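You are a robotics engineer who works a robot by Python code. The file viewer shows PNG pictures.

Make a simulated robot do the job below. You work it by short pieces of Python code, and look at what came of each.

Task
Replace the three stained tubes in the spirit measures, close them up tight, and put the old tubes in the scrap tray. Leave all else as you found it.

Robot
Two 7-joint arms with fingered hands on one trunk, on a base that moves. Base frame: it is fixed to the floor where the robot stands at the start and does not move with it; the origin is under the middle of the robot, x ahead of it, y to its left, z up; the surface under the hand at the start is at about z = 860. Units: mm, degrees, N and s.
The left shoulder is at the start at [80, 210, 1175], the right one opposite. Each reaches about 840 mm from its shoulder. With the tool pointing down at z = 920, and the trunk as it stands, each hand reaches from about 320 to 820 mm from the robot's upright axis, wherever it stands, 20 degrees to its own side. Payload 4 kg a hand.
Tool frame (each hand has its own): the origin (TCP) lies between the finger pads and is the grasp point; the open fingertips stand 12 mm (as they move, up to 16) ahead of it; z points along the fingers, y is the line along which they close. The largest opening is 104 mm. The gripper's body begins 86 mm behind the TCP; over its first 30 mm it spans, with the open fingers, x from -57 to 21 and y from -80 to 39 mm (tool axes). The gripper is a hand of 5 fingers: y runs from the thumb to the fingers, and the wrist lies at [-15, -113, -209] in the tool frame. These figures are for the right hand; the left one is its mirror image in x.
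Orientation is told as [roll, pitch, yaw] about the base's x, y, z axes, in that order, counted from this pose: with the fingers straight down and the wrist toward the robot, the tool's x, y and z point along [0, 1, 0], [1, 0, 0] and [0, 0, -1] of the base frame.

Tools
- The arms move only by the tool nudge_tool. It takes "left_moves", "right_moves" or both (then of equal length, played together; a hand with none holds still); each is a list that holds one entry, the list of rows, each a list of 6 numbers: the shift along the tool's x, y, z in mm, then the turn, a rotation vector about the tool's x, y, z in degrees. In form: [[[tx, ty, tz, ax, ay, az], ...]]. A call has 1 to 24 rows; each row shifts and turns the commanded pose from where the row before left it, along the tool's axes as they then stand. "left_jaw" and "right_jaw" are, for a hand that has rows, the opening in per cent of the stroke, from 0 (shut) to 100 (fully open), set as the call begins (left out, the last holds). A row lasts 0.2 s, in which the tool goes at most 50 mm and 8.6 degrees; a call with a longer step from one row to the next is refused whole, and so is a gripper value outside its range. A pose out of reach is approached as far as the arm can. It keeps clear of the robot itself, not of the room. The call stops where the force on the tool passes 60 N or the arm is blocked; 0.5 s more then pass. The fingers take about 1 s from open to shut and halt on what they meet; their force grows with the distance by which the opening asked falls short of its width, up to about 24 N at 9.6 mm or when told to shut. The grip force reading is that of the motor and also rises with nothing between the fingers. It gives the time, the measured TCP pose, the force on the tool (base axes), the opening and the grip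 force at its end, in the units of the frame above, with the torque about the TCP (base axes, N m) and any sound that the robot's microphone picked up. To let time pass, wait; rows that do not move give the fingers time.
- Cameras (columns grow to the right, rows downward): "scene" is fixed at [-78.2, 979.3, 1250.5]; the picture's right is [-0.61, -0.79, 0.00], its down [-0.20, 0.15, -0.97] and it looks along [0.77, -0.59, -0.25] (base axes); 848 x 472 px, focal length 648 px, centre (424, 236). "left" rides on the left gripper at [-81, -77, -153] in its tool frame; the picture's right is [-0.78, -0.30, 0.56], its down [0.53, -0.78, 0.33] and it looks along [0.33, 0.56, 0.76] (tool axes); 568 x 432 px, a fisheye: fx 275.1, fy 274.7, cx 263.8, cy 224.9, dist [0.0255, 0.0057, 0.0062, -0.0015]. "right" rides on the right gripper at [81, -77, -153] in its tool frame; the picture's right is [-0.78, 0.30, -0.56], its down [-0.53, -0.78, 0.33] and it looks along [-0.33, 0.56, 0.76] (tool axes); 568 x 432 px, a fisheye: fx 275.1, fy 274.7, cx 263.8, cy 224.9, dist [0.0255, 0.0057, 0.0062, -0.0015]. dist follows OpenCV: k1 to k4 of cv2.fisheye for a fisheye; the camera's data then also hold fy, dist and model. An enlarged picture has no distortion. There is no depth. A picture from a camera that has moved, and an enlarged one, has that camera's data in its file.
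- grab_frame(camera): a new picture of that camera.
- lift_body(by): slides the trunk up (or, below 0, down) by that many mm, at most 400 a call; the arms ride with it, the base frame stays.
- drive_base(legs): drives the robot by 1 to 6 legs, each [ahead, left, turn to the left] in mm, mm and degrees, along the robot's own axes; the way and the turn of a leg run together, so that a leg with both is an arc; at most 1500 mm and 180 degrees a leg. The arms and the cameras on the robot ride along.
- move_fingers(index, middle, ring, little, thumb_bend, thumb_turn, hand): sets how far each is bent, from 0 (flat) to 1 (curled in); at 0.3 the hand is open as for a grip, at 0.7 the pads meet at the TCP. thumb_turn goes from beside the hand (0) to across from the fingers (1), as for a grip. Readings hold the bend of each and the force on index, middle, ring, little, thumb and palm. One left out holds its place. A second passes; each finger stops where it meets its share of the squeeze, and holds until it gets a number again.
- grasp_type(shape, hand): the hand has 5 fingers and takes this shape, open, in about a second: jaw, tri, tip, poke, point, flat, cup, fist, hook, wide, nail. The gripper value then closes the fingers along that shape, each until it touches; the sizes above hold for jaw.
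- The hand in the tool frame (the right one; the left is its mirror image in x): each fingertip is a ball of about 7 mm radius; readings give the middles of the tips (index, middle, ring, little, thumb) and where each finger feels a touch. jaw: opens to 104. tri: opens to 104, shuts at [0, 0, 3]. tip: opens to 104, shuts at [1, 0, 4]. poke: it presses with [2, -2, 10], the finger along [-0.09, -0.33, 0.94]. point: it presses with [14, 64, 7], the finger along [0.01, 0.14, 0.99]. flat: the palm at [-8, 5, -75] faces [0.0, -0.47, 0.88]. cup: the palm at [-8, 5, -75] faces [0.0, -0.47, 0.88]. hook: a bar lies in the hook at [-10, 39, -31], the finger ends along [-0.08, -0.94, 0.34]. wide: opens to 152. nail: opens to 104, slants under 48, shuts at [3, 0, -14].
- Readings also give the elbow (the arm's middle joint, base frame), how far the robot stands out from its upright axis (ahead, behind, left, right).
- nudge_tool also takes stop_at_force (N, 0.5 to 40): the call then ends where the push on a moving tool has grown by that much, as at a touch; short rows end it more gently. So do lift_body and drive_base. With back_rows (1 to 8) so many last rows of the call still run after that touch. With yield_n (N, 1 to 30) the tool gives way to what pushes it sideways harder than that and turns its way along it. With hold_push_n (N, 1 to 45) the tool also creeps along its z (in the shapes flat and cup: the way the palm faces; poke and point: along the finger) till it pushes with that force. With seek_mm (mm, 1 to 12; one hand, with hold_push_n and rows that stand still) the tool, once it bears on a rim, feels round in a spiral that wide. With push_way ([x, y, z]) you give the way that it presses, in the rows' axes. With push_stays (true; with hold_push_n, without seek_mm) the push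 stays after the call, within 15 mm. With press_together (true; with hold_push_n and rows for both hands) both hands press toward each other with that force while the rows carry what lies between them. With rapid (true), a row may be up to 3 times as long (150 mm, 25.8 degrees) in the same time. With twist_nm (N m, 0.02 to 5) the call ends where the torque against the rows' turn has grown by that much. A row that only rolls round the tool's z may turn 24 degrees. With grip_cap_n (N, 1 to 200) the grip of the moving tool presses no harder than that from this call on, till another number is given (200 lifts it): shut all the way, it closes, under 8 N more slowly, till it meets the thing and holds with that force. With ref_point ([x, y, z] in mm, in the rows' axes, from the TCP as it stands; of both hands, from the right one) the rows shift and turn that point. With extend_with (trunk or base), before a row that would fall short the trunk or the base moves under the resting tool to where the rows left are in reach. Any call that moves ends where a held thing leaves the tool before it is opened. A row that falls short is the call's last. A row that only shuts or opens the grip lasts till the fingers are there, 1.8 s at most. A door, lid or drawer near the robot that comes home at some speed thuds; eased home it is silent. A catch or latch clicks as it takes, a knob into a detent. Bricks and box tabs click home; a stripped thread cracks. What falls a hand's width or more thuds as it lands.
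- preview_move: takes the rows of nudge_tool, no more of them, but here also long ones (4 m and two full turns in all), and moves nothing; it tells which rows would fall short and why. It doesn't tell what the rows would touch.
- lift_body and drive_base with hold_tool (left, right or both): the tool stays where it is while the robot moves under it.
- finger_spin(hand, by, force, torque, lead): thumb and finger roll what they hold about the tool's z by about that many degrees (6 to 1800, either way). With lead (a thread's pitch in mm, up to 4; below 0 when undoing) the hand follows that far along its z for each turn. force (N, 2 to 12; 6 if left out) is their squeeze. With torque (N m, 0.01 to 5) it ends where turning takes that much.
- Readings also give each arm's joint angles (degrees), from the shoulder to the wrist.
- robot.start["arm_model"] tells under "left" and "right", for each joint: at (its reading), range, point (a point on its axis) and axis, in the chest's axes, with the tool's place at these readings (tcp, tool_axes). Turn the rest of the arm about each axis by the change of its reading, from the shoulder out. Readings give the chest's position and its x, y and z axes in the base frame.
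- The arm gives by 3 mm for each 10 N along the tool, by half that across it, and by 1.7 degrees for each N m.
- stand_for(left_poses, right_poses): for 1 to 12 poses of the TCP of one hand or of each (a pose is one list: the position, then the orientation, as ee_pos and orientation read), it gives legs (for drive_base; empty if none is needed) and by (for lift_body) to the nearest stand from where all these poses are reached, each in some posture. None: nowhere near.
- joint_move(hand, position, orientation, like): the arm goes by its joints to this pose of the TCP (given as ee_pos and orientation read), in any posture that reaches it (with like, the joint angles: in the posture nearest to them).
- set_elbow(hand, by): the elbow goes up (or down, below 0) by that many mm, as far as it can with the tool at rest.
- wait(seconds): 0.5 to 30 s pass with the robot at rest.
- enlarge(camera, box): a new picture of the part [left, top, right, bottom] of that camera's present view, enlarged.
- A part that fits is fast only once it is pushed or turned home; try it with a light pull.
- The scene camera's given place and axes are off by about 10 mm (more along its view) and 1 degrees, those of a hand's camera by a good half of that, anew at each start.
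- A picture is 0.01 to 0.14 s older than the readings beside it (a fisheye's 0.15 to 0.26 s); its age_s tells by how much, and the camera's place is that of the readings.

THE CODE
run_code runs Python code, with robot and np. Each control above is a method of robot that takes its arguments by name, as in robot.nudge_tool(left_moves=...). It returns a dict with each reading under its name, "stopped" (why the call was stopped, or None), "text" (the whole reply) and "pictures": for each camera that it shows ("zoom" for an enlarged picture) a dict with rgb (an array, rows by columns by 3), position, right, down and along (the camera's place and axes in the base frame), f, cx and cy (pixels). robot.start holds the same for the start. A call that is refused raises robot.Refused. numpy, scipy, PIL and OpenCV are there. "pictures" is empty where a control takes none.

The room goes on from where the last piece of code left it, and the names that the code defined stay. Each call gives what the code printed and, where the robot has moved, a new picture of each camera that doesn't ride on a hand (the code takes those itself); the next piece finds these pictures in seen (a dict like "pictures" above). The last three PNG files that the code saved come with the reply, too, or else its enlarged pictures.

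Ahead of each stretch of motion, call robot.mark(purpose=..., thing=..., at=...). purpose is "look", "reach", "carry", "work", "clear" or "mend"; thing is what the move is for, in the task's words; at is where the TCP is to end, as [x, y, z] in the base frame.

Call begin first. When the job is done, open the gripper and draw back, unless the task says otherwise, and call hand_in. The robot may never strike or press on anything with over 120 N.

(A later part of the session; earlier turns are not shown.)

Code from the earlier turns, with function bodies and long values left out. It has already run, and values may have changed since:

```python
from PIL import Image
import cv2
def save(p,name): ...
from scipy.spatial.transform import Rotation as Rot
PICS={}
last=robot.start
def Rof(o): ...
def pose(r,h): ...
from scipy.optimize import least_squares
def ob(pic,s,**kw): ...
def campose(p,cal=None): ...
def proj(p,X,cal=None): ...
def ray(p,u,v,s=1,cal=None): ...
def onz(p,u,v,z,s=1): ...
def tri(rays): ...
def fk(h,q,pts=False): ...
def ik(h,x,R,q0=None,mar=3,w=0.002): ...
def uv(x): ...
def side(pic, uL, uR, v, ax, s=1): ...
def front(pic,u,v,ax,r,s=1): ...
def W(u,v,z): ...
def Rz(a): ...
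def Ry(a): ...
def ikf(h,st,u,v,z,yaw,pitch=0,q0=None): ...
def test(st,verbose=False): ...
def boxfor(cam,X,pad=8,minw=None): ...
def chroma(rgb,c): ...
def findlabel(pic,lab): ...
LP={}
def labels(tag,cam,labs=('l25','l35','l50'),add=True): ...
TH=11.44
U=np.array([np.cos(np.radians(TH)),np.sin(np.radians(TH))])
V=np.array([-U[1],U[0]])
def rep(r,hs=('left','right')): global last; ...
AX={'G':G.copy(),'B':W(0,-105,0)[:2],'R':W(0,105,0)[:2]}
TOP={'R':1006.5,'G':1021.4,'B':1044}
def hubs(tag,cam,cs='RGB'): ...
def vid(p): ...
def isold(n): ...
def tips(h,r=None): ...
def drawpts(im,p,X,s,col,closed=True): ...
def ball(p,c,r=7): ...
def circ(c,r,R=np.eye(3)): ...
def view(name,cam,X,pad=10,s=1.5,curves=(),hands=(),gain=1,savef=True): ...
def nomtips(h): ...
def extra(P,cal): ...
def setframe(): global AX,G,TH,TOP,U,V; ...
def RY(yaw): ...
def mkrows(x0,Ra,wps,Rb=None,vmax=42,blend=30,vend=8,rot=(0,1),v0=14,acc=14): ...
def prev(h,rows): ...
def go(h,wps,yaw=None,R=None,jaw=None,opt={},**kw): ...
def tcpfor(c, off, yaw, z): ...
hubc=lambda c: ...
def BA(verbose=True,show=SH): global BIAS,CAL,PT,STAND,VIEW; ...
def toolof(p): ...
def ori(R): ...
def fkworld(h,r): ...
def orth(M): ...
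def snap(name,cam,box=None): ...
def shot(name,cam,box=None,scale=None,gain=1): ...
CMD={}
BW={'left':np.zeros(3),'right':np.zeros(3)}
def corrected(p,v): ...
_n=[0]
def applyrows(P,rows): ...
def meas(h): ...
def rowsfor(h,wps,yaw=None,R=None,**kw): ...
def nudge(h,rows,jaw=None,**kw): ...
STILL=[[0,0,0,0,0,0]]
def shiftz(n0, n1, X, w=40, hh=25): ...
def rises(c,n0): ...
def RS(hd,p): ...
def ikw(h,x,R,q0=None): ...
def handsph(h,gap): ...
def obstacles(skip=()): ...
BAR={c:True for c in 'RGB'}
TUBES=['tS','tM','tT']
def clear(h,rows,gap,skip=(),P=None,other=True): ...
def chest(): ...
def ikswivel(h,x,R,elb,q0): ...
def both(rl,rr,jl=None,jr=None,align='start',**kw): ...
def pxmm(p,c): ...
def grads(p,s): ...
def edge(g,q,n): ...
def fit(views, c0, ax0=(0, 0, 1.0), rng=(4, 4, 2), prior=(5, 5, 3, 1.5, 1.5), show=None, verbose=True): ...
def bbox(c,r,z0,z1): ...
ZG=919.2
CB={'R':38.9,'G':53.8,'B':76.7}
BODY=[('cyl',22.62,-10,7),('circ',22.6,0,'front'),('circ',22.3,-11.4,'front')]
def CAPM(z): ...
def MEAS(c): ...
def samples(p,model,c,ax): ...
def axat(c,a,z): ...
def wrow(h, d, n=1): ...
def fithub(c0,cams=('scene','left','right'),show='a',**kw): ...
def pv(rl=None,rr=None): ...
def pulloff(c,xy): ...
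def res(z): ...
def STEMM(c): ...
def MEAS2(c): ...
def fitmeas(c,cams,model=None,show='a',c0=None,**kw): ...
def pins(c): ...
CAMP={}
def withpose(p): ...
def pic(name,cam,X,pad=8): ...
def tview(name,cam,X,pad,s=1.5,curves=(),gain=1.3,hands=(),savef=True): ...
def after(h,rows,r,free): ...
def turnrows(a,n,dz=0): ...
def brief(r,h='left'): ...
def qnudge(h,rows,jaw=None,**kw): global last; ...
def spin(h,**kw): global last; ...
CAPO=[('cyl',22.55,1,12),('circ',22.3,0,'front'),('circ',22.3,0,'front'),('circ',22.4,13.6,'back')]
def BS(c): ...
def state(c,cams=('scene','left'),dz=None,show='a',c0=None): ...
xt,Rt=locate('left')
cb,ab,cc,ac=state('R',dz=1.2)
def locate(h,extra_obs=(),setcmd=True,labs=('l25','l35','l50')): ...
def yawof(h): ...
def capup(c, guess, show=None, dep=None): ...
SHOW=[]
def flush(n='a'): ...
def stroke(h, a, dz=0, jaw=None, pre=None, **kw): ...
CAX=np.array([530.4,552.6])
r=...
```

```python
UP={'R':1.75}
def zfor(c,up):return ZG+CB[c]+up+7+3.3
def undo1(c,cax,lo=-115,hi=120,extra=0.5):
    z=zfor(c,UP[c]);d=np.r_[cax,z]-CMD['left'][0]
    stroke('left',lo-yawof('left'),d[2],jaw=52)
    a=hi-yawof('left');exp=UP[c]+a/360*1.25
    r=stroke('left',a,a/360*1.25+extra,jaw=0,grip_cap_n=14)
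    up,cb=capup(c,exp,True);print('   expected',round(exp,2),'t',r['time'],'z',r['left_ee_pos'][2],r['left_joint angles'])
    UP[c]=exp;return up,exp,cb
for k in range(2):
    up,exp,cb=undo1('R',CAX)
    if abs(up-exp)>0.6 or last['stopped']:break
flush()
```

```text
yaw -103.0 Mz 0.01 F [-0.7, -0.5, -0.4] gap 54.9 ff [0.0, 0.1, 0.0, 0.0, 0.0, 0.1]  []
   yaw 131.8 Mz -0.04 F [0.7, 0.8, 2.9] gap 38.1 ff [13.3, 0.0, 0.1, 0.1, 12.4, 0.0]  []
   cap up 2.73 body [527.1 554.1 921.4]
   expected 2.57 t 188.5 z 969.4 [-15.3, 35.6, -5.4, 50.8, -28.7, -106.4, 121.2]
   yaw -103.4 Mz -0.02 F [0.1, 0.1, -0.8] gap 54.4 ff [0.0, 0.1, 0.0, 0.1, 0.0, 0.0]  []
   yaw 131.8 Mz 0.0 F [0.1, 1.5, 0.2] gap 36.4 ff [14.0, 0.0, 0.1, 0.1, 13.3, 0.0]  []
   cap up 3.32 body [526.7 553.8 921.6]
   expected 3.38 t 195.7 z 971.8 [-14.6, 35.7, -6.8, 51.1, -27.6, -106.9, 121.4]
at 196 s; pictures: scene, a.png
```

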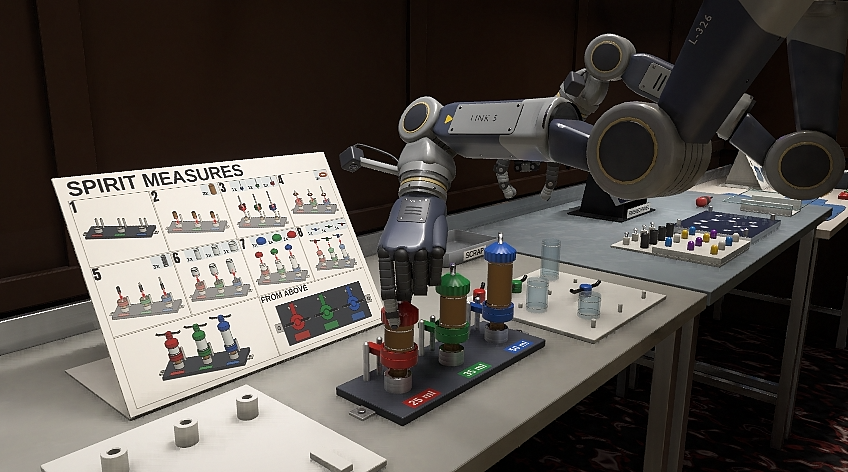

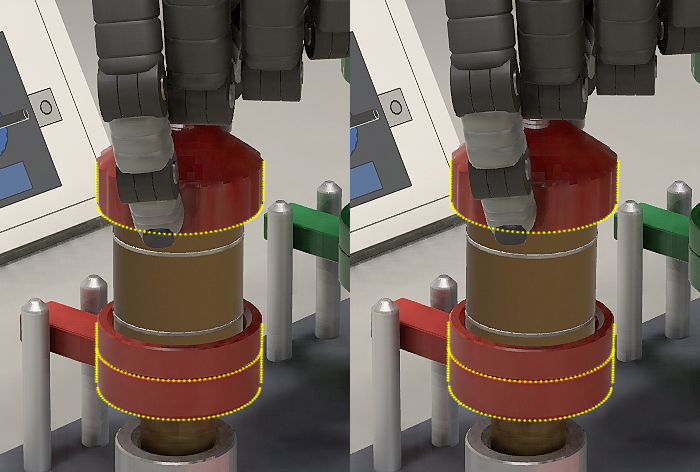

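```python
for k in range(5):
    up,exp,cb=undo1('R',CAX,extra=1.0)
    if abs(up-exp)>0.6 or last['stopped']:break
flush()
```

```text
yaw -103.8 Mz 0.03 F [-0.4, -0.1, -0.6] gap 53.7 ff [0.0, 0.1, 0.1, 0.0, 0.1, 0.1]  []
   yaw 131.9 Mz 0.0 F [-1.0, -0.2, 0.0] gap 39.6 ff [12.3, 0.0, 0.0, 0.0, 12.5, 0.0]  []
   cap up 4.37 body [527.5 554.2 921.3]
   expected 4.2 t 203.3 z 973.8 [-14.2, 35.7, -7.3, 51.5, -26.9, -107.0, 121.2]
   yaw -103.6 Mz -0.02 F [0.6, 0.3, 0.2] gap 54.0 ff [0.0, 0.1, 0.1, 0.0, 0.1, 0.0]  []
   yaw 132.0 Mz -0.01 F [-0.6, -0.3, -0.4] gap 37.7 ff [13.1, 0.1, 0.0, 0.0, 12.9, 0.2]  []
   cap up 5.06 body [526.9 554.  921.6]
   expected 5.01 t 210.9 z 974.8 [-13.7, 35.6, -8.3, 52.1, -26.3, -107.7, 121.4]
   yaw -103.4 Mz -0.02 F [-0.5, -0.2, 0.0] gap 54.7 ff [0.0, 0.0, 0.0, 0.1, 0.1, 0.0]  []
   yaw 131.8 Mz -0.01 F [0.8, 0.5, -0.8] gap 36.4 ff [13.3, 0.0, 0.1, 0.1, 13.3, 0.0]  []
   cap up 5.77 body [526.  554.5 922.2]
   expected 5.83 t 218.6 z 974.3 [-13.8, 35.8, -8.4, 51.8, -26.6, -107.8, 121.4]
   yaw -103.6 Mz -0.01 F [-0.2, -0.8, 1.0] gap 55.0 ff [0.0, 0.0, 0.1, 0.0, 0.2, 0.0]  []
   yaw 131.8 Mz -0.01 F [0.1, 0.8, 0.2] gap 37.4 ff [13.2, 0.0, 0.1, 0.0, 13.2, 0.1]  []
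   cap up 6.74 body [527.5 553.9 921.2]
   expected 6.65 t 225.8 z 977.0 [-12.3, 35.8, -11.2, 52.3, -24.6, -108.3, 121.9]
   yaw -103.3 Mz 0.03 F [0.1, 0.7, -0.8] gap 55.0 ff [0.0, 0.0, 0.1, 0.1, 0.1, 0.0]  []
   yaw 131.9 Mz 0.02 F [-0.2, 0.4, -0.5] gap 38.7 ff [13.3, 0.0, 0.0, 0.0, 13.3, 0.0]  []
   cap up 5.75 body [527.3 554.5 921.8]
   expected 7.46 t 233.1 z 978.0 [-14.5, 35.8, -6.8, 52.2, -27.5, -107.8, 120.9]
at 233 s; pictures: scene, a.png
```

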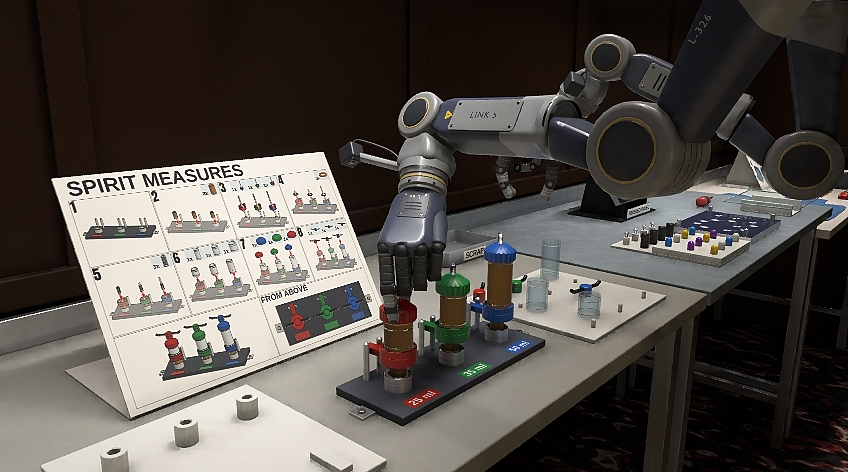

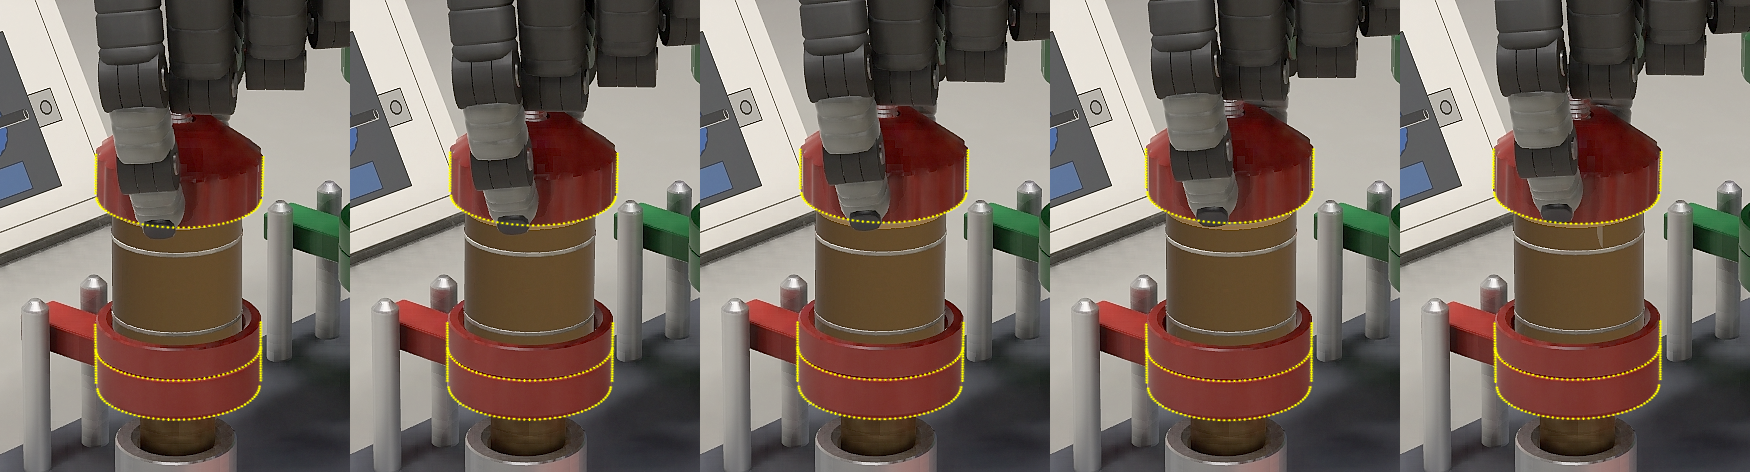

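```python
shot('a','scene',[375,290,425,385],1.8,gain=1.5)
shot('b','left',[225,215,345,335],1.5,gain=1.4);print(last['left_ft_force'])
```

```text
[-0.2, 0.4, -0.5]
at 233 s; pictures: a.png, b.png
```

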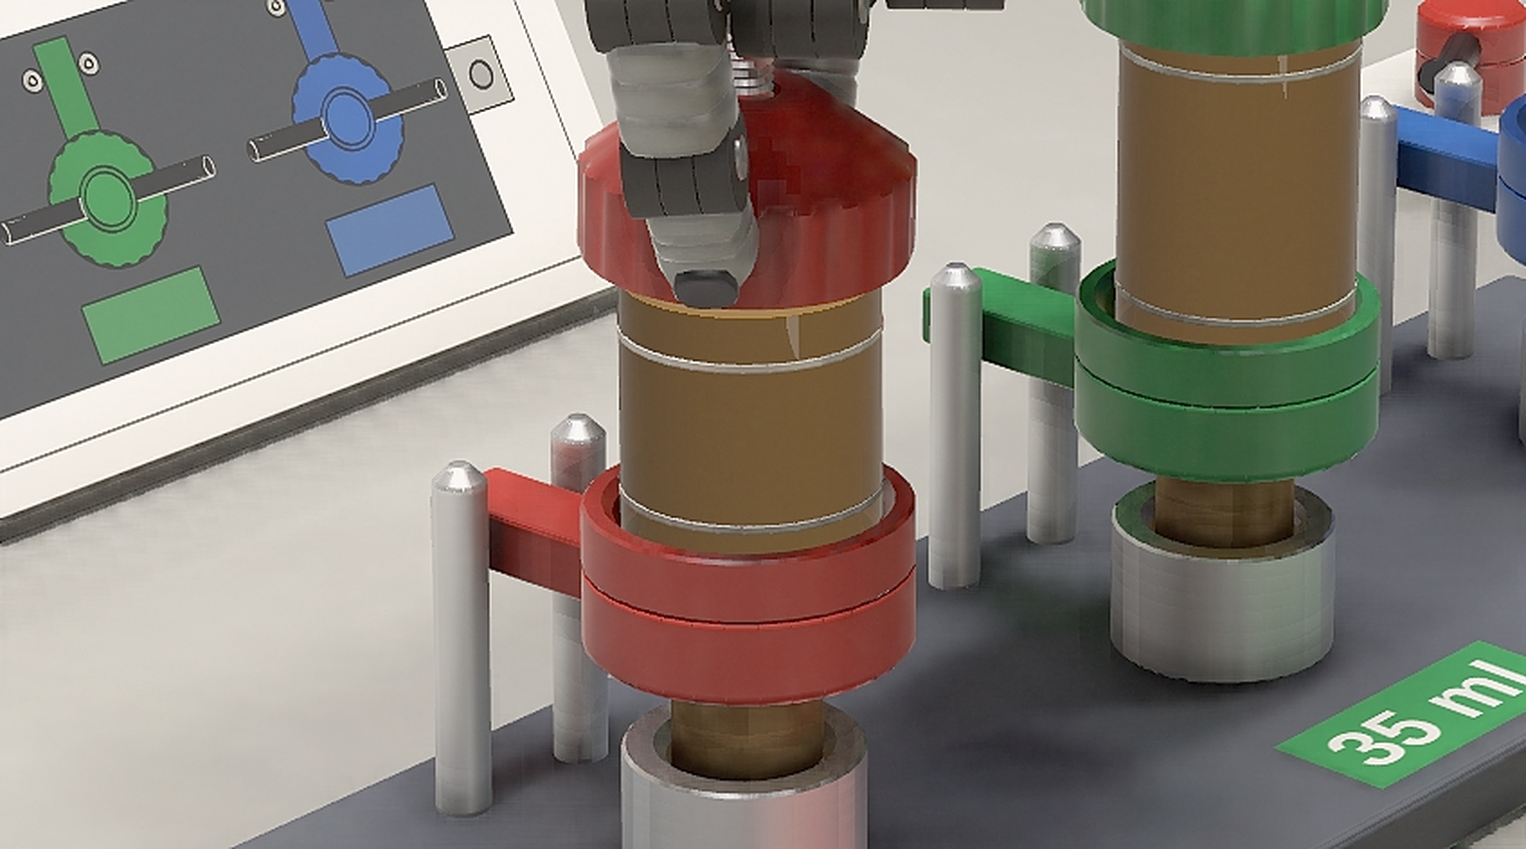

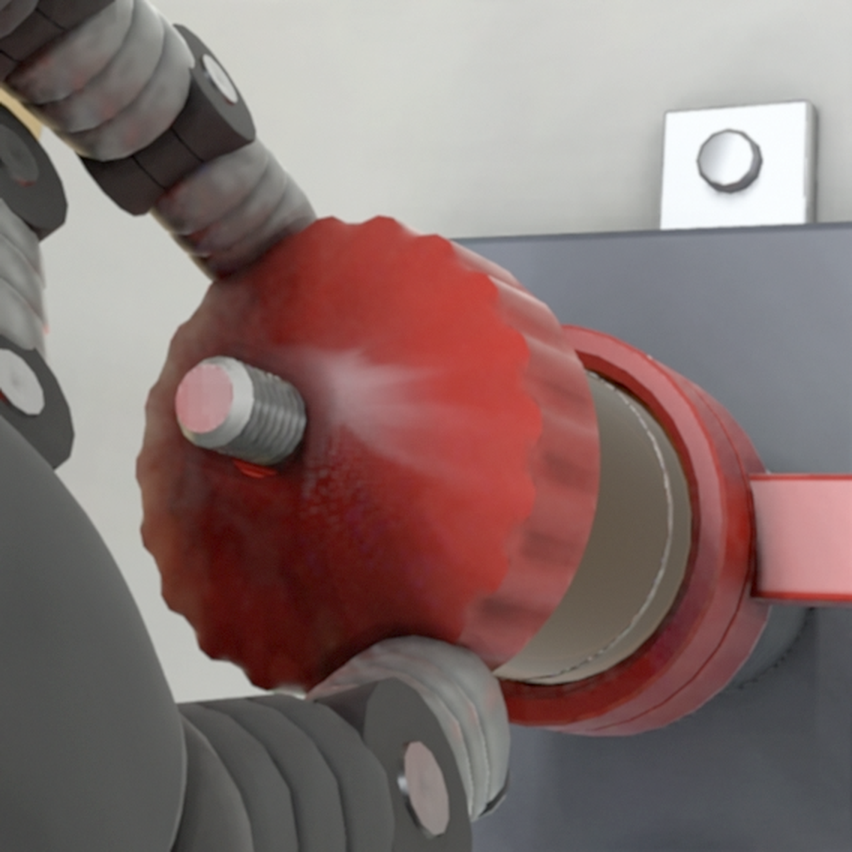

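```python
def colpic(p,c):
    f=p['rgb'].astype(float)+4;s=f.sum(2)
    v={'R':(f[...,0]-f[...,1]*1.6)/s,'G':(f[...,1]-f[...,0])/s,'B':(f[...,2]-f[...,0])/s}[c]
    q=dict(p);q['rgb']=np.repeat(np.clip(100+v*220,0,255)[...,None],3,2).astype(np.uint8);return q
def capup(c,guess,show=None,p=None):
    X=bbox(AX[c],26,905,ZG+CB[c]+max(guess,5)+32);p=p or pic('cu','scene',X)
    cb,ab=fit([(p,BODY+[BODY[1]])],[*AX[c],ZG+.5],rng=(2,2,3),prior=(1,1,3,1,1),verbose=False)
    cc,ac=fit([(colpic(p,c),CAPO[:3])],cb+ab*(CB[c]+guess),ab,rng=(1,1,4),prior=(.5,.5,6,.7,.7),verbose=False)
    # compare both at the same depth along the ray
    o=campose(p)[0];d=(cc-o);dh=np.linalg.norm(d[:2]);cc2=o+d*np.linalg.norm((cb-o)[:2])/dh
    up=cc2[2]-cb[2]-CB[c];lift=(o+(cb-o)*np.linalg.norm(AX[c]-o[:2])/np.linalg.norm((cb-o)[:2]))[2]-ZG
    if show:
        im=(255*(p['rgb']/255.)**.7).astype(np.uint8).copy()
        for q in np.vstack([samples(p,BODY,cb,ab)[0],samples(p,CAPO[:2],cc,ac)[0]]):cv2.circle(im,tuple(np.round(q*16).astype(int).tolist()),10,(255,255,0),-1,cv2.LINE_AA,4)
        SHOW.append(im[:,250:600])
    print('   cap up',round(up,2),'body lift',round(lift,2));return up,lift
capup('R',0,p=PICS['refR']);capup('G',0,p=PICS['refG']);capup('B',0,p=PICS['refB']);capup('R',1.3,p=PICS['e1']);capup('R',7,True);flush()
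```

```text
cap up 0.16 body lift -0.07
   cap up 0.4 body lift -0.21
   cap up 0.59 body lift -0.46
   cap up 1.54 body lift 0.15
   cap up 6.05 body lift 0.96
at 233 s; pictures: a.png
```

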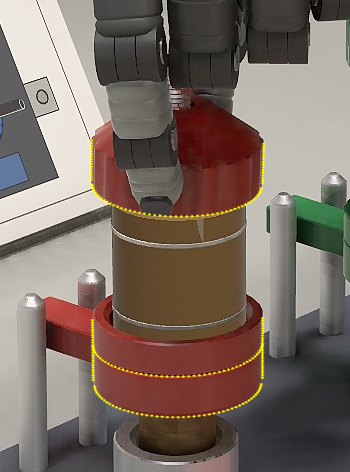

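```python
r=qnudge('left',wrow('left',[0,0,4],2)+STILL*2)
capup('R',9,True);flush();shot('b','left',[225,215,345,335],1.5,gain=1.4);
```

```text
yaw 131.6 Mz 0.0 F [0.4, -0.6, 0.4] gap 38.7 ff [13.4, 0.0, 0.0, 0.0, 13.3, 0.1]  []
   cap up 9.41 body lift 0.6
at 234 s; pictures: scene, a.png, b.png
```

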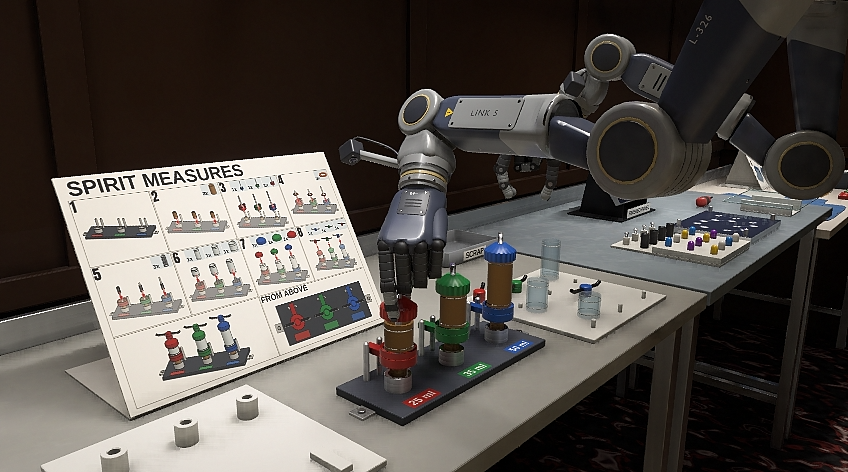

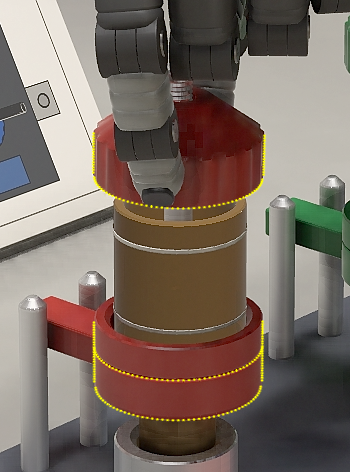

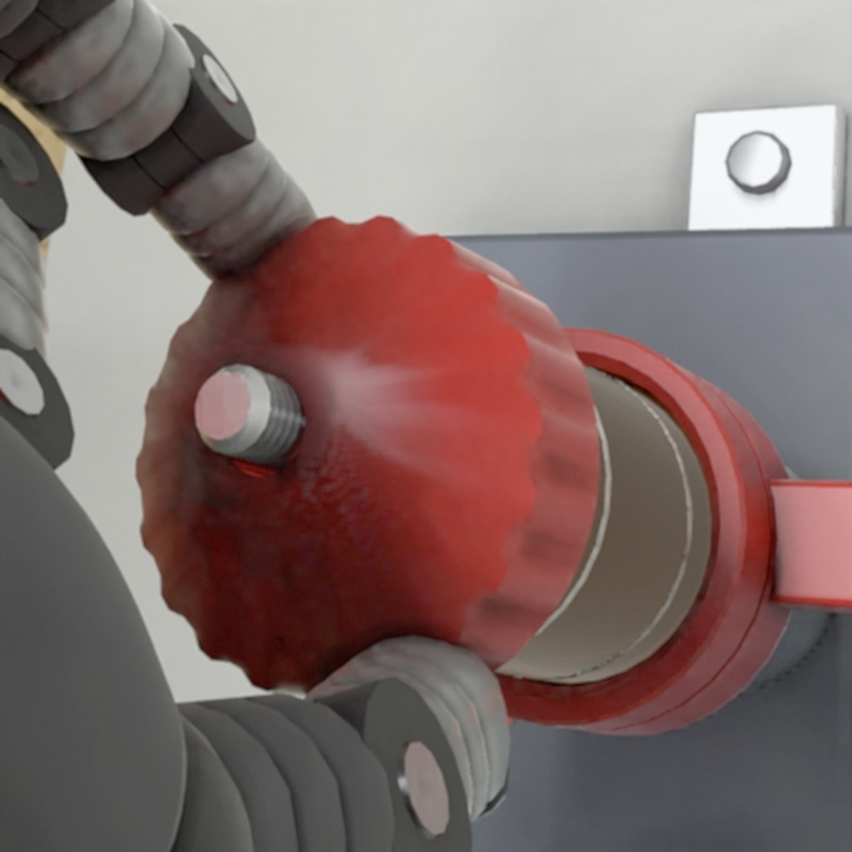

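```python
robot.mark(purpose='carry',thing='cap of the 25 ml measure',at=W(-30,350,1040).tolist())
r=nudge('left',rowsfor('left',[CMD['left'][0]+[0,0,42]],v0=6,acc=4,vmax=14,vend=8)+STILL)
shot('a','scene',[370,255,430,395],1.8,gain=1.5)
shot('b','left',[225,215,385,375],1.5,gain=1.4);
```

```text
t 235.5 stopped: None
left [ 531.5  550.1 1023.6] uv [  0.3 100.8] ori [-0.4, 0.0, 131.6] F [0.2, -0.2, -0.1] M [-0.01, 0.02, 0.01] gap 38.1 ff [12.8, 0.0, 0.1, 0.0, 12.8, 0.0] q [-13.9, 36.7, -7.3, 59.9, -28.8, -115.3, 116.0]
  > left joints allow a turn about the tool's z of: [290.0, -70.0]
   cmd [ 530.4  552.6 1022.9] meas-cmd [ 0.2 -0.6  0.6]
at 236 s; pictures: scene, a.png, b.png
```

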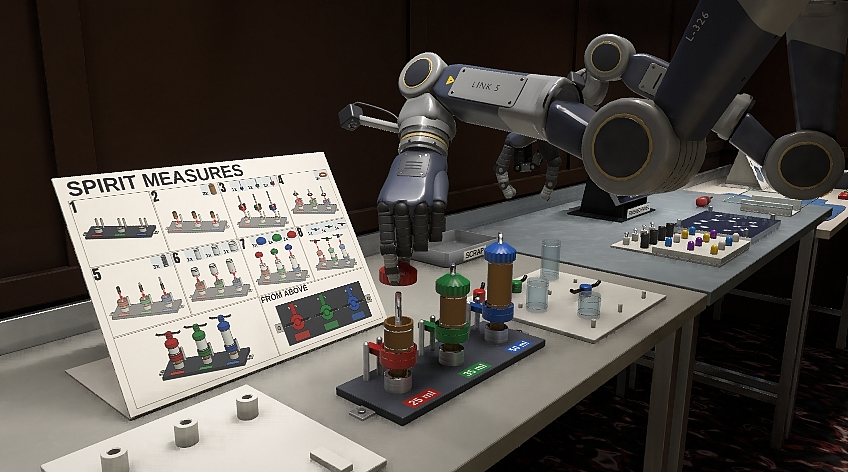

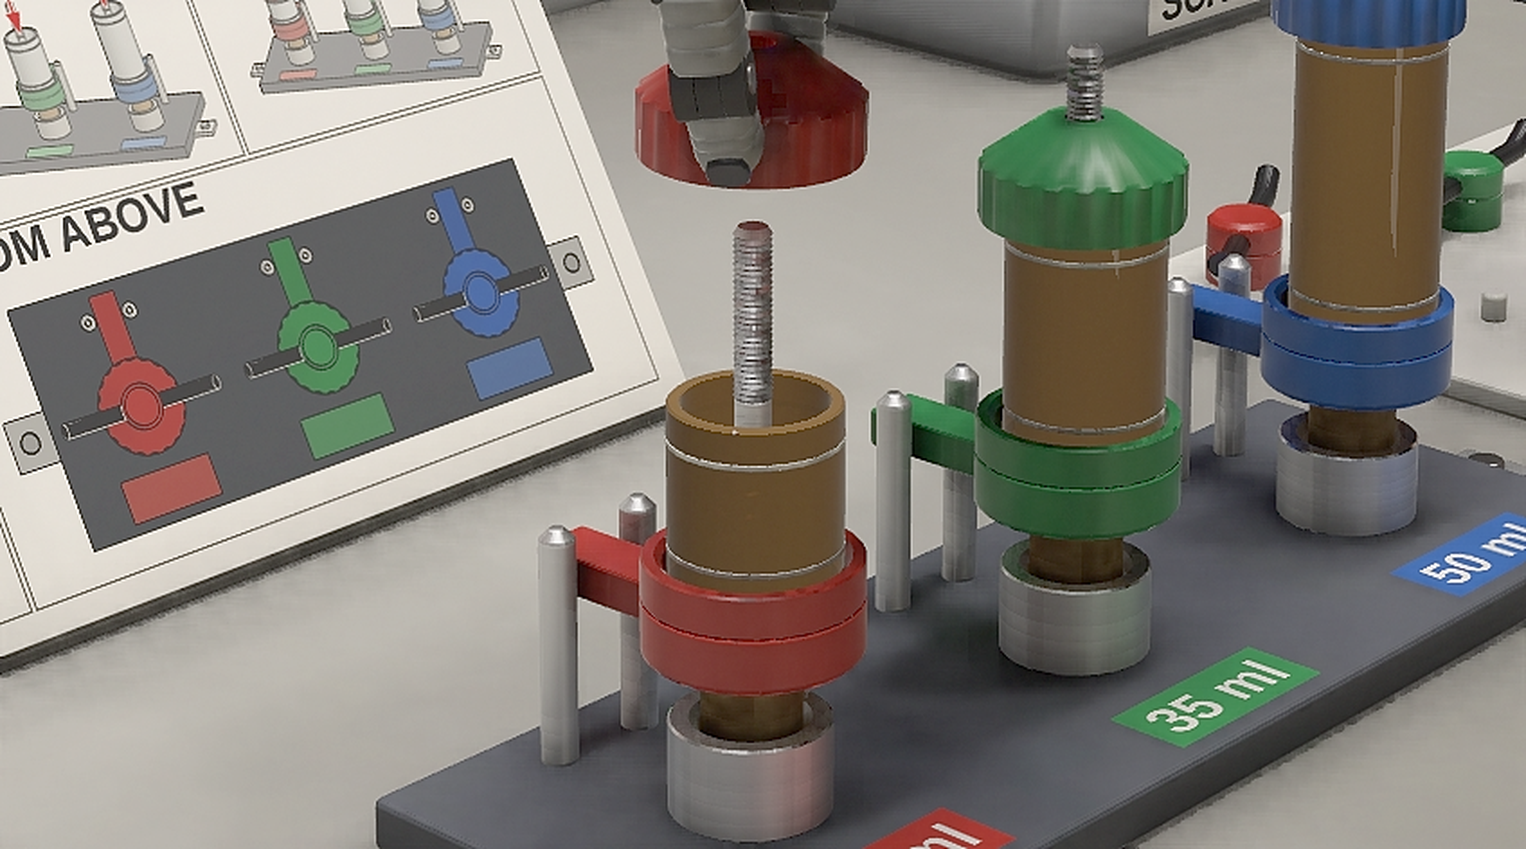

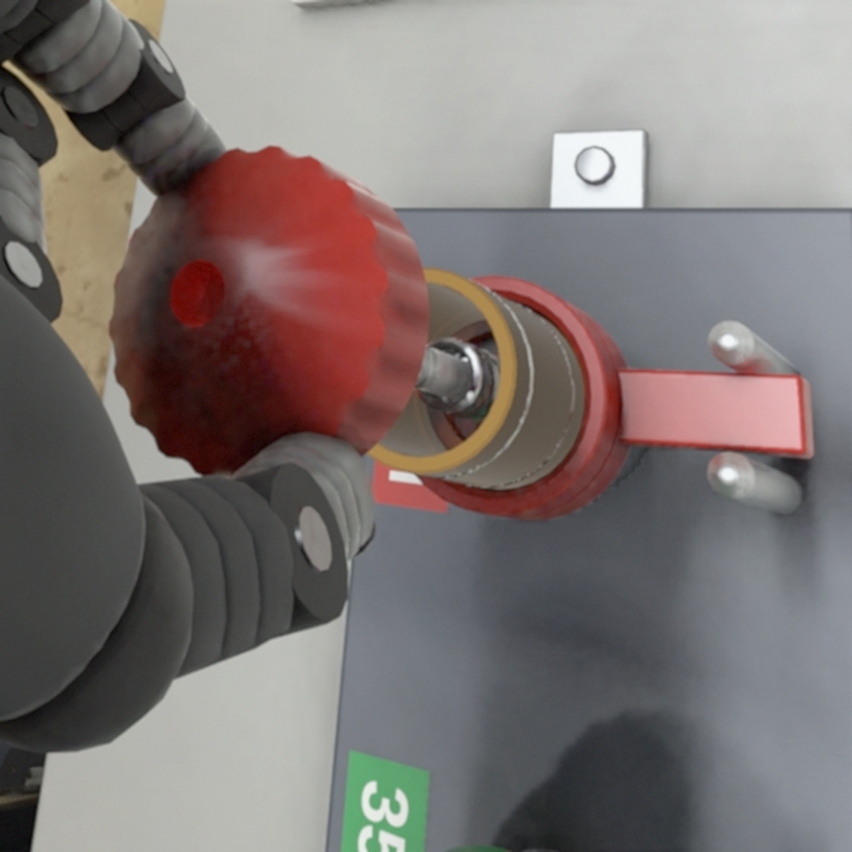

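```python
print('tray',[ (k,uv(PT[k])) for k in('trNL','trFL','trFR')])
def longrows(P0,P1):
    x0,Ra=P0;x1,Rb=P1
    return [[*(Ra.T@(x1-x0)),*np.degrees(Rot.from_matrix(Ra.T@Rb).as_rotvec())]]
for down in(90,120):
    print('== trunk lower by',down)
    for c in 'BG':
      for lo,hi in((-135,100),(-140,80)):
        P1=(np.r_[AX[c],zfor(c,5)+down],RY(40));P_=(CMD['left'][0]+[0,0,40],RY(40))
        rows=longrows(CMD['left'],P_)+longrows(P_,P1)+turnrows(40-lo,4)+turnrows(lo-hi,6)+turnrows(hi-50,1)+[[0,0,-45,0,0,0]]
        print(c,lo,hi,end='');pv(rows)
    for v,z,yaw in((-395,897,0),(-450,912,-5),(-505,934,-10)):
        P1=(W(340,v,z+down+70),RY(yaw));rows=longrows(CMD['right'],P1)+[[0,0,70,0,0,0]]
        print('scrap',v,ikw('right',W(340,v,z+down),RY(yaw))[0],end='');pv(None,rows)
```

```text
tray [('trNL', array([ 307.4, -364.1])), ('trFL', array([ 423.7, -363.6])), ('trFR', array([ 424.4, -547.7]))]
== trunk lower by 90
B -135 100   preview: every row is in reach
B -140 80   preview: every row is in reach
G -135 100   preview: every row is in reach
G -140 80   preview: every row is in reach
scrap -395 [ 10.2  58.2  39.6  19.8 -26.5 -37.6 -12.7]   preview: every row is in reach
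scrap -450 [ 12.8  59.7  48.3  22.6 -32.5 -39.5 -15.1]   preview: every row is in reach
scrap -505 [ 15.5  63.9  62.1  23.6 -44.  -40.4 -17.7]   preview: every row is in reach
== trunk lower by 120
B -135 100   preview: every row is in reach
B -140 80   preview: every row is in reach
G -135 100   preview: every row is in reach
G -140 80   preview: every row is in reach
scrap -395 [  6.7  58.4  44.1  27.9 -27.6 -43.6 -15.6]   preview: every row is in reach
scrap -450 [ 10.4  59.7  46.7  29.7 -29.7 -45.5 -16.3]   preview: every row is in reach
scrap -505 [ 12.9  64.9  61.5  29.8 -41.9 -45.6 -19.6]   preview: every row is in reach
at 236 s; pictures: scene
```

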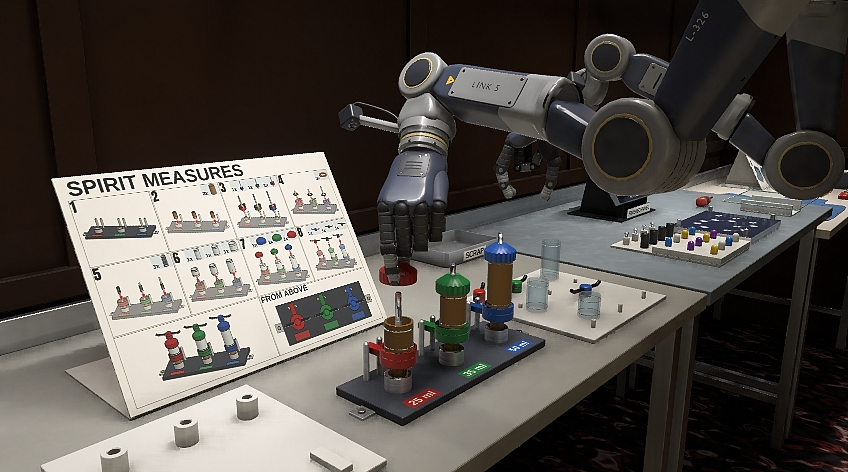

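```python
CAPON={'R':False,'G':True,'B':True}
TL={'R':41.0,'G':55.9,'B':78.8};TTOP={c:ZG+CB[c]+5.8 for c in 'RGB'};STOP={c:ZG+CB[c]+39.1 for c in 'RGB'}
def obstacles(skip=()):
    O=[]
    for c in 'RGB':
        for s in(-11.3,11.3):O.append((c+'pin',[*(AX[c]+43*U+s*V),875],[*(AX[c]+43*U+s*V),921],4))
        if c in skip:continue
        O.append((c,[*AX[c],875],[*AX[c],TOP[c]-45 if CAPON[c] else TTOP[c]-15],23 if CAPON[c] else 18));O.append((c+'stem',[*AX[c],TOP[c]-50],[*AX[c],TOP[c]-12],11 if BAR[c] else 4))
        if BAR[c]:O.append((c+'bar',[*(AX[c]+43*V),TOP[c]-2],[*(AX[c]-43*V),TOP[c]-2],6))
    for k in TUBES:O.append((k,[*PT[k][:2],869],PT[k]-[0,0,10],20))
    for t in np.linspace(0,1,6):O.append(('card',W(184+110*t,-66,863+245*t),W(184+110*t,330,863+245*t),15))
    return O
xl=CMD['left'][0]
rl=rowsfor('left',[xl+[0,0,35]+40*np.r_[V,0],W(-20,345,1140)],-20,blend=40,vmax=30,v0=10)
T=np.r_[CAX,1018]
rr=rowsfor('right',[W(10,-110,1085),T+[0,0,45],T],8,blend=[80,45],vmax=36)
rr=STILL*(len(rl)+1-len(rr))+rr+STILL*2;print(len(rl),len(rr));clear('left',rl,40,other=False);clear('right',rr,58,other=False)
if len(rr)<=24 and pv(rl,rr):
    robot.mark(purpose='reach',thing='old tube of the 25 ml measure',at=[*CAX,959])
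    r=both(rl,rr,jr=56)
    locate('right');shot('b','right',scale=2);shot('a','left',scale=2)
```

```text
20 23
clear {'Rstem': 25}
clear {'Rstem': 28, 'Bstem': 37}
   preview: every row is in reach
t 241.1 stopped: None
left [ 464.2  781.9 1141.7] uv [-19.1 341.4] ori [0.0, -0.3, -8.1] F [-0.1, 0.5, 0.3] M [0.0, -0.04, -0.04] gap 38.2 ff [13.2, 0.0, 0.0, 0.0, 13.3, 0.1] q [41.4, 48.0, -8.1, 65.4, 40.9, -95.8, -59.5]
right [ 527.4  551.2 1015.7] uv [ -3.5 102.7] ori [0.0, -0.3, 20.3] F [0.2, -0.1, -0.1] M [-0.03, -0.04, 0.05] gap 57.6 ff [0.0, 0.1, 0.0, 0.0, 0.0, 0.1] q [-65.6, 47.4, 33.6, 45.7, -54.3, -64.5, 56.3]
  > left joints allow a turn about the tool's z of: [60.0, -160.0]
  > right joints allow a turn about the tool's z of: [30.0, -120.0]
   cmd [ 462.6  785.2 1140. ] meas-cmd [ 0.7 -1.4  1.6]
   cmd [ 530.4  552.6 1018. ] meas-cmd [-3.1 -0.3 -1.1]
locate right ['l25', 'l35', 'l50'] rms 0.02 corr [-0.47, -0.46, -0.46, -0.08, -0.03, 0.06] sd [0.35, 0.17, 0.45] true [ 527.2  552.1 1016.6] uv [ -3.6 103.6] ori [ 0.  -0.3 20.3] minus cmd [-3.2 -0.5 -1.4]
at 241 s; pictures: scene, b.png, a.png
```

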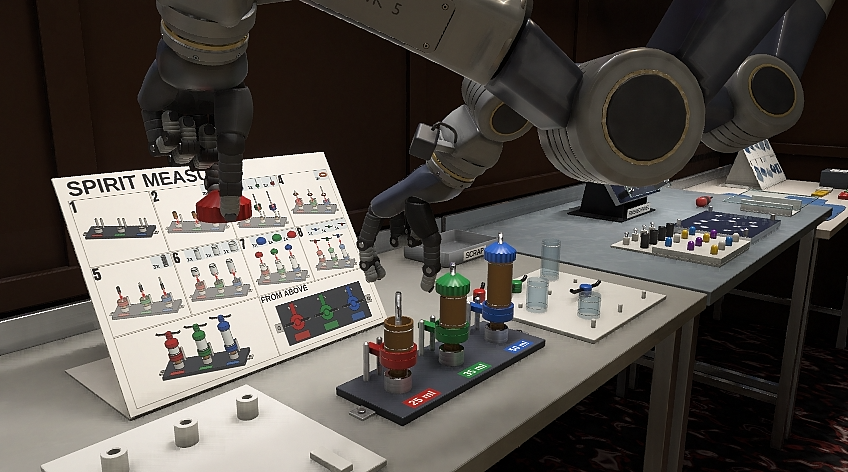

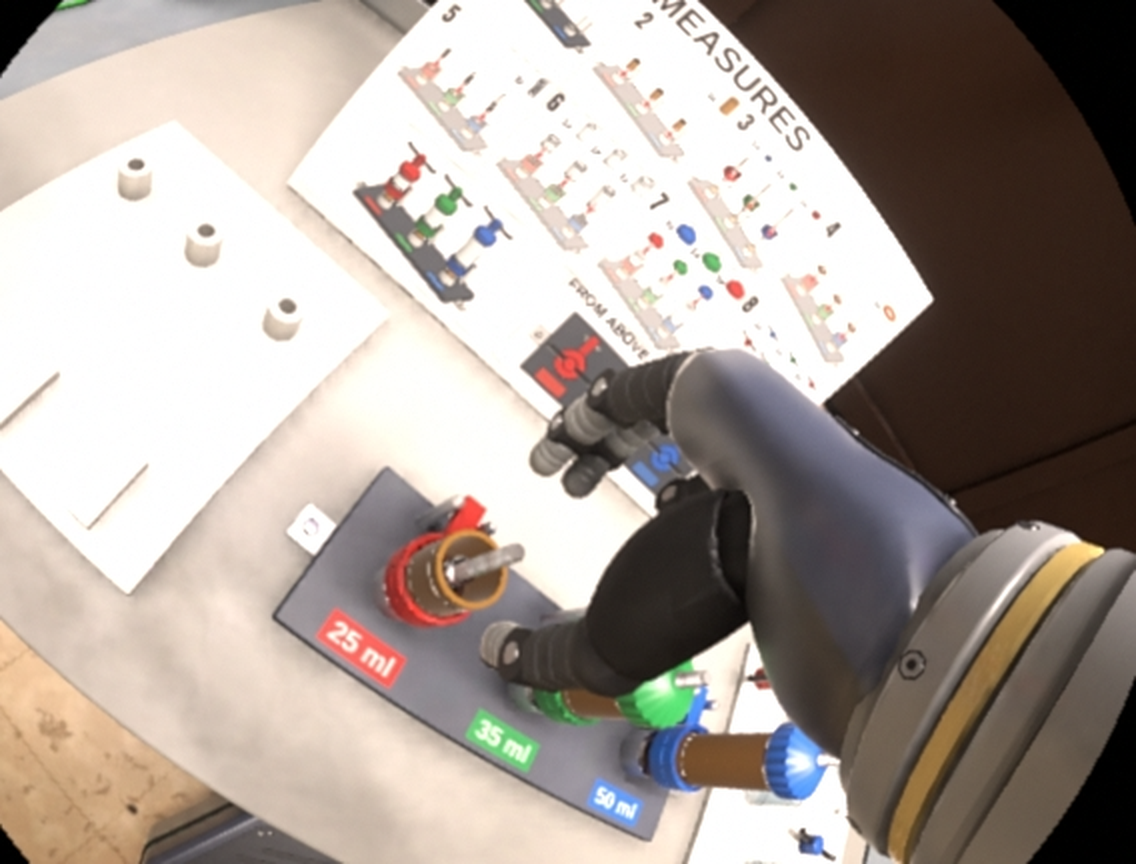

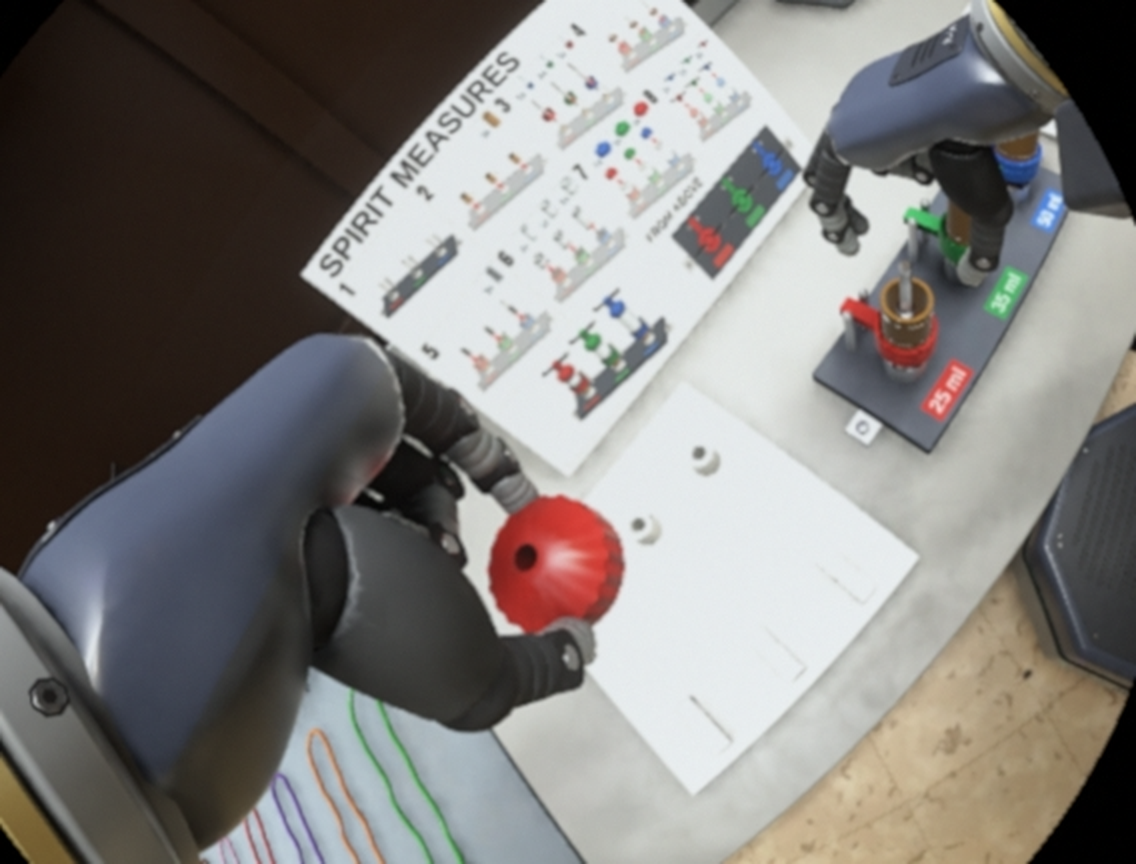

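```python
def TUBEM(L,hid=6,inner=True):
    # origin at the top of the tube
    m=[('circ',17.7,0,'all'),('cyl',17.77,-L+hid,-1),('circ',17.9,-7,'front'),('circ',17.9,-L+7,'front')]
    return m+([('circ',14.8,0,'all')] if inner else [])
def fittube(c0,L,cams,show='a',hid=6,**kw):
    X=bbox(c0,22,c0[2]-L-3,c0[2]+6)
    return fit([(pic('t'+k,k,X),TUBEM(L,hid)) for k in cams],c0,show=show,**kw)
locate('left')
ct,at=fittube(np.r_[CAX,TTOP['R']],TL['R'],('scene','right','left'),rng=(4,4,2))
cb,ab=fit([(pic('m'+k,k,bbox(AX['R'],26,905,1002)),BS('R')) for k in('scene','right','left')],[*AX['R'],ZG],show='b',rng=(4,4,1))
```

```text
locate left ['l25', 'l35', 'l50'] rms 0.04 corr [-1.68, 1.0, -0.63, -0.13, -0.01, 0.02] sd [0.62, 0.26, 0.94] true [ 463.2  783.1 1141.3] uv [-19.8 342.8] ori [-0.  -0.3 -8.2] minus cmd [ 0.7 -2.1  1.3]
fit [530.  552.1 960.8] uv [-0.77, 103.1] lean(u,v) deg [0.36, -0.24] inl [0.95, 0.98, 0.97]
fit [530.2 552.5 919.1] uv [-0.5, 103.43] lean(u,v) deg [0.47, -0.26] inl [0.94, 0.98, 0.99]
at 241 s; pictures: a.png, b.png
```

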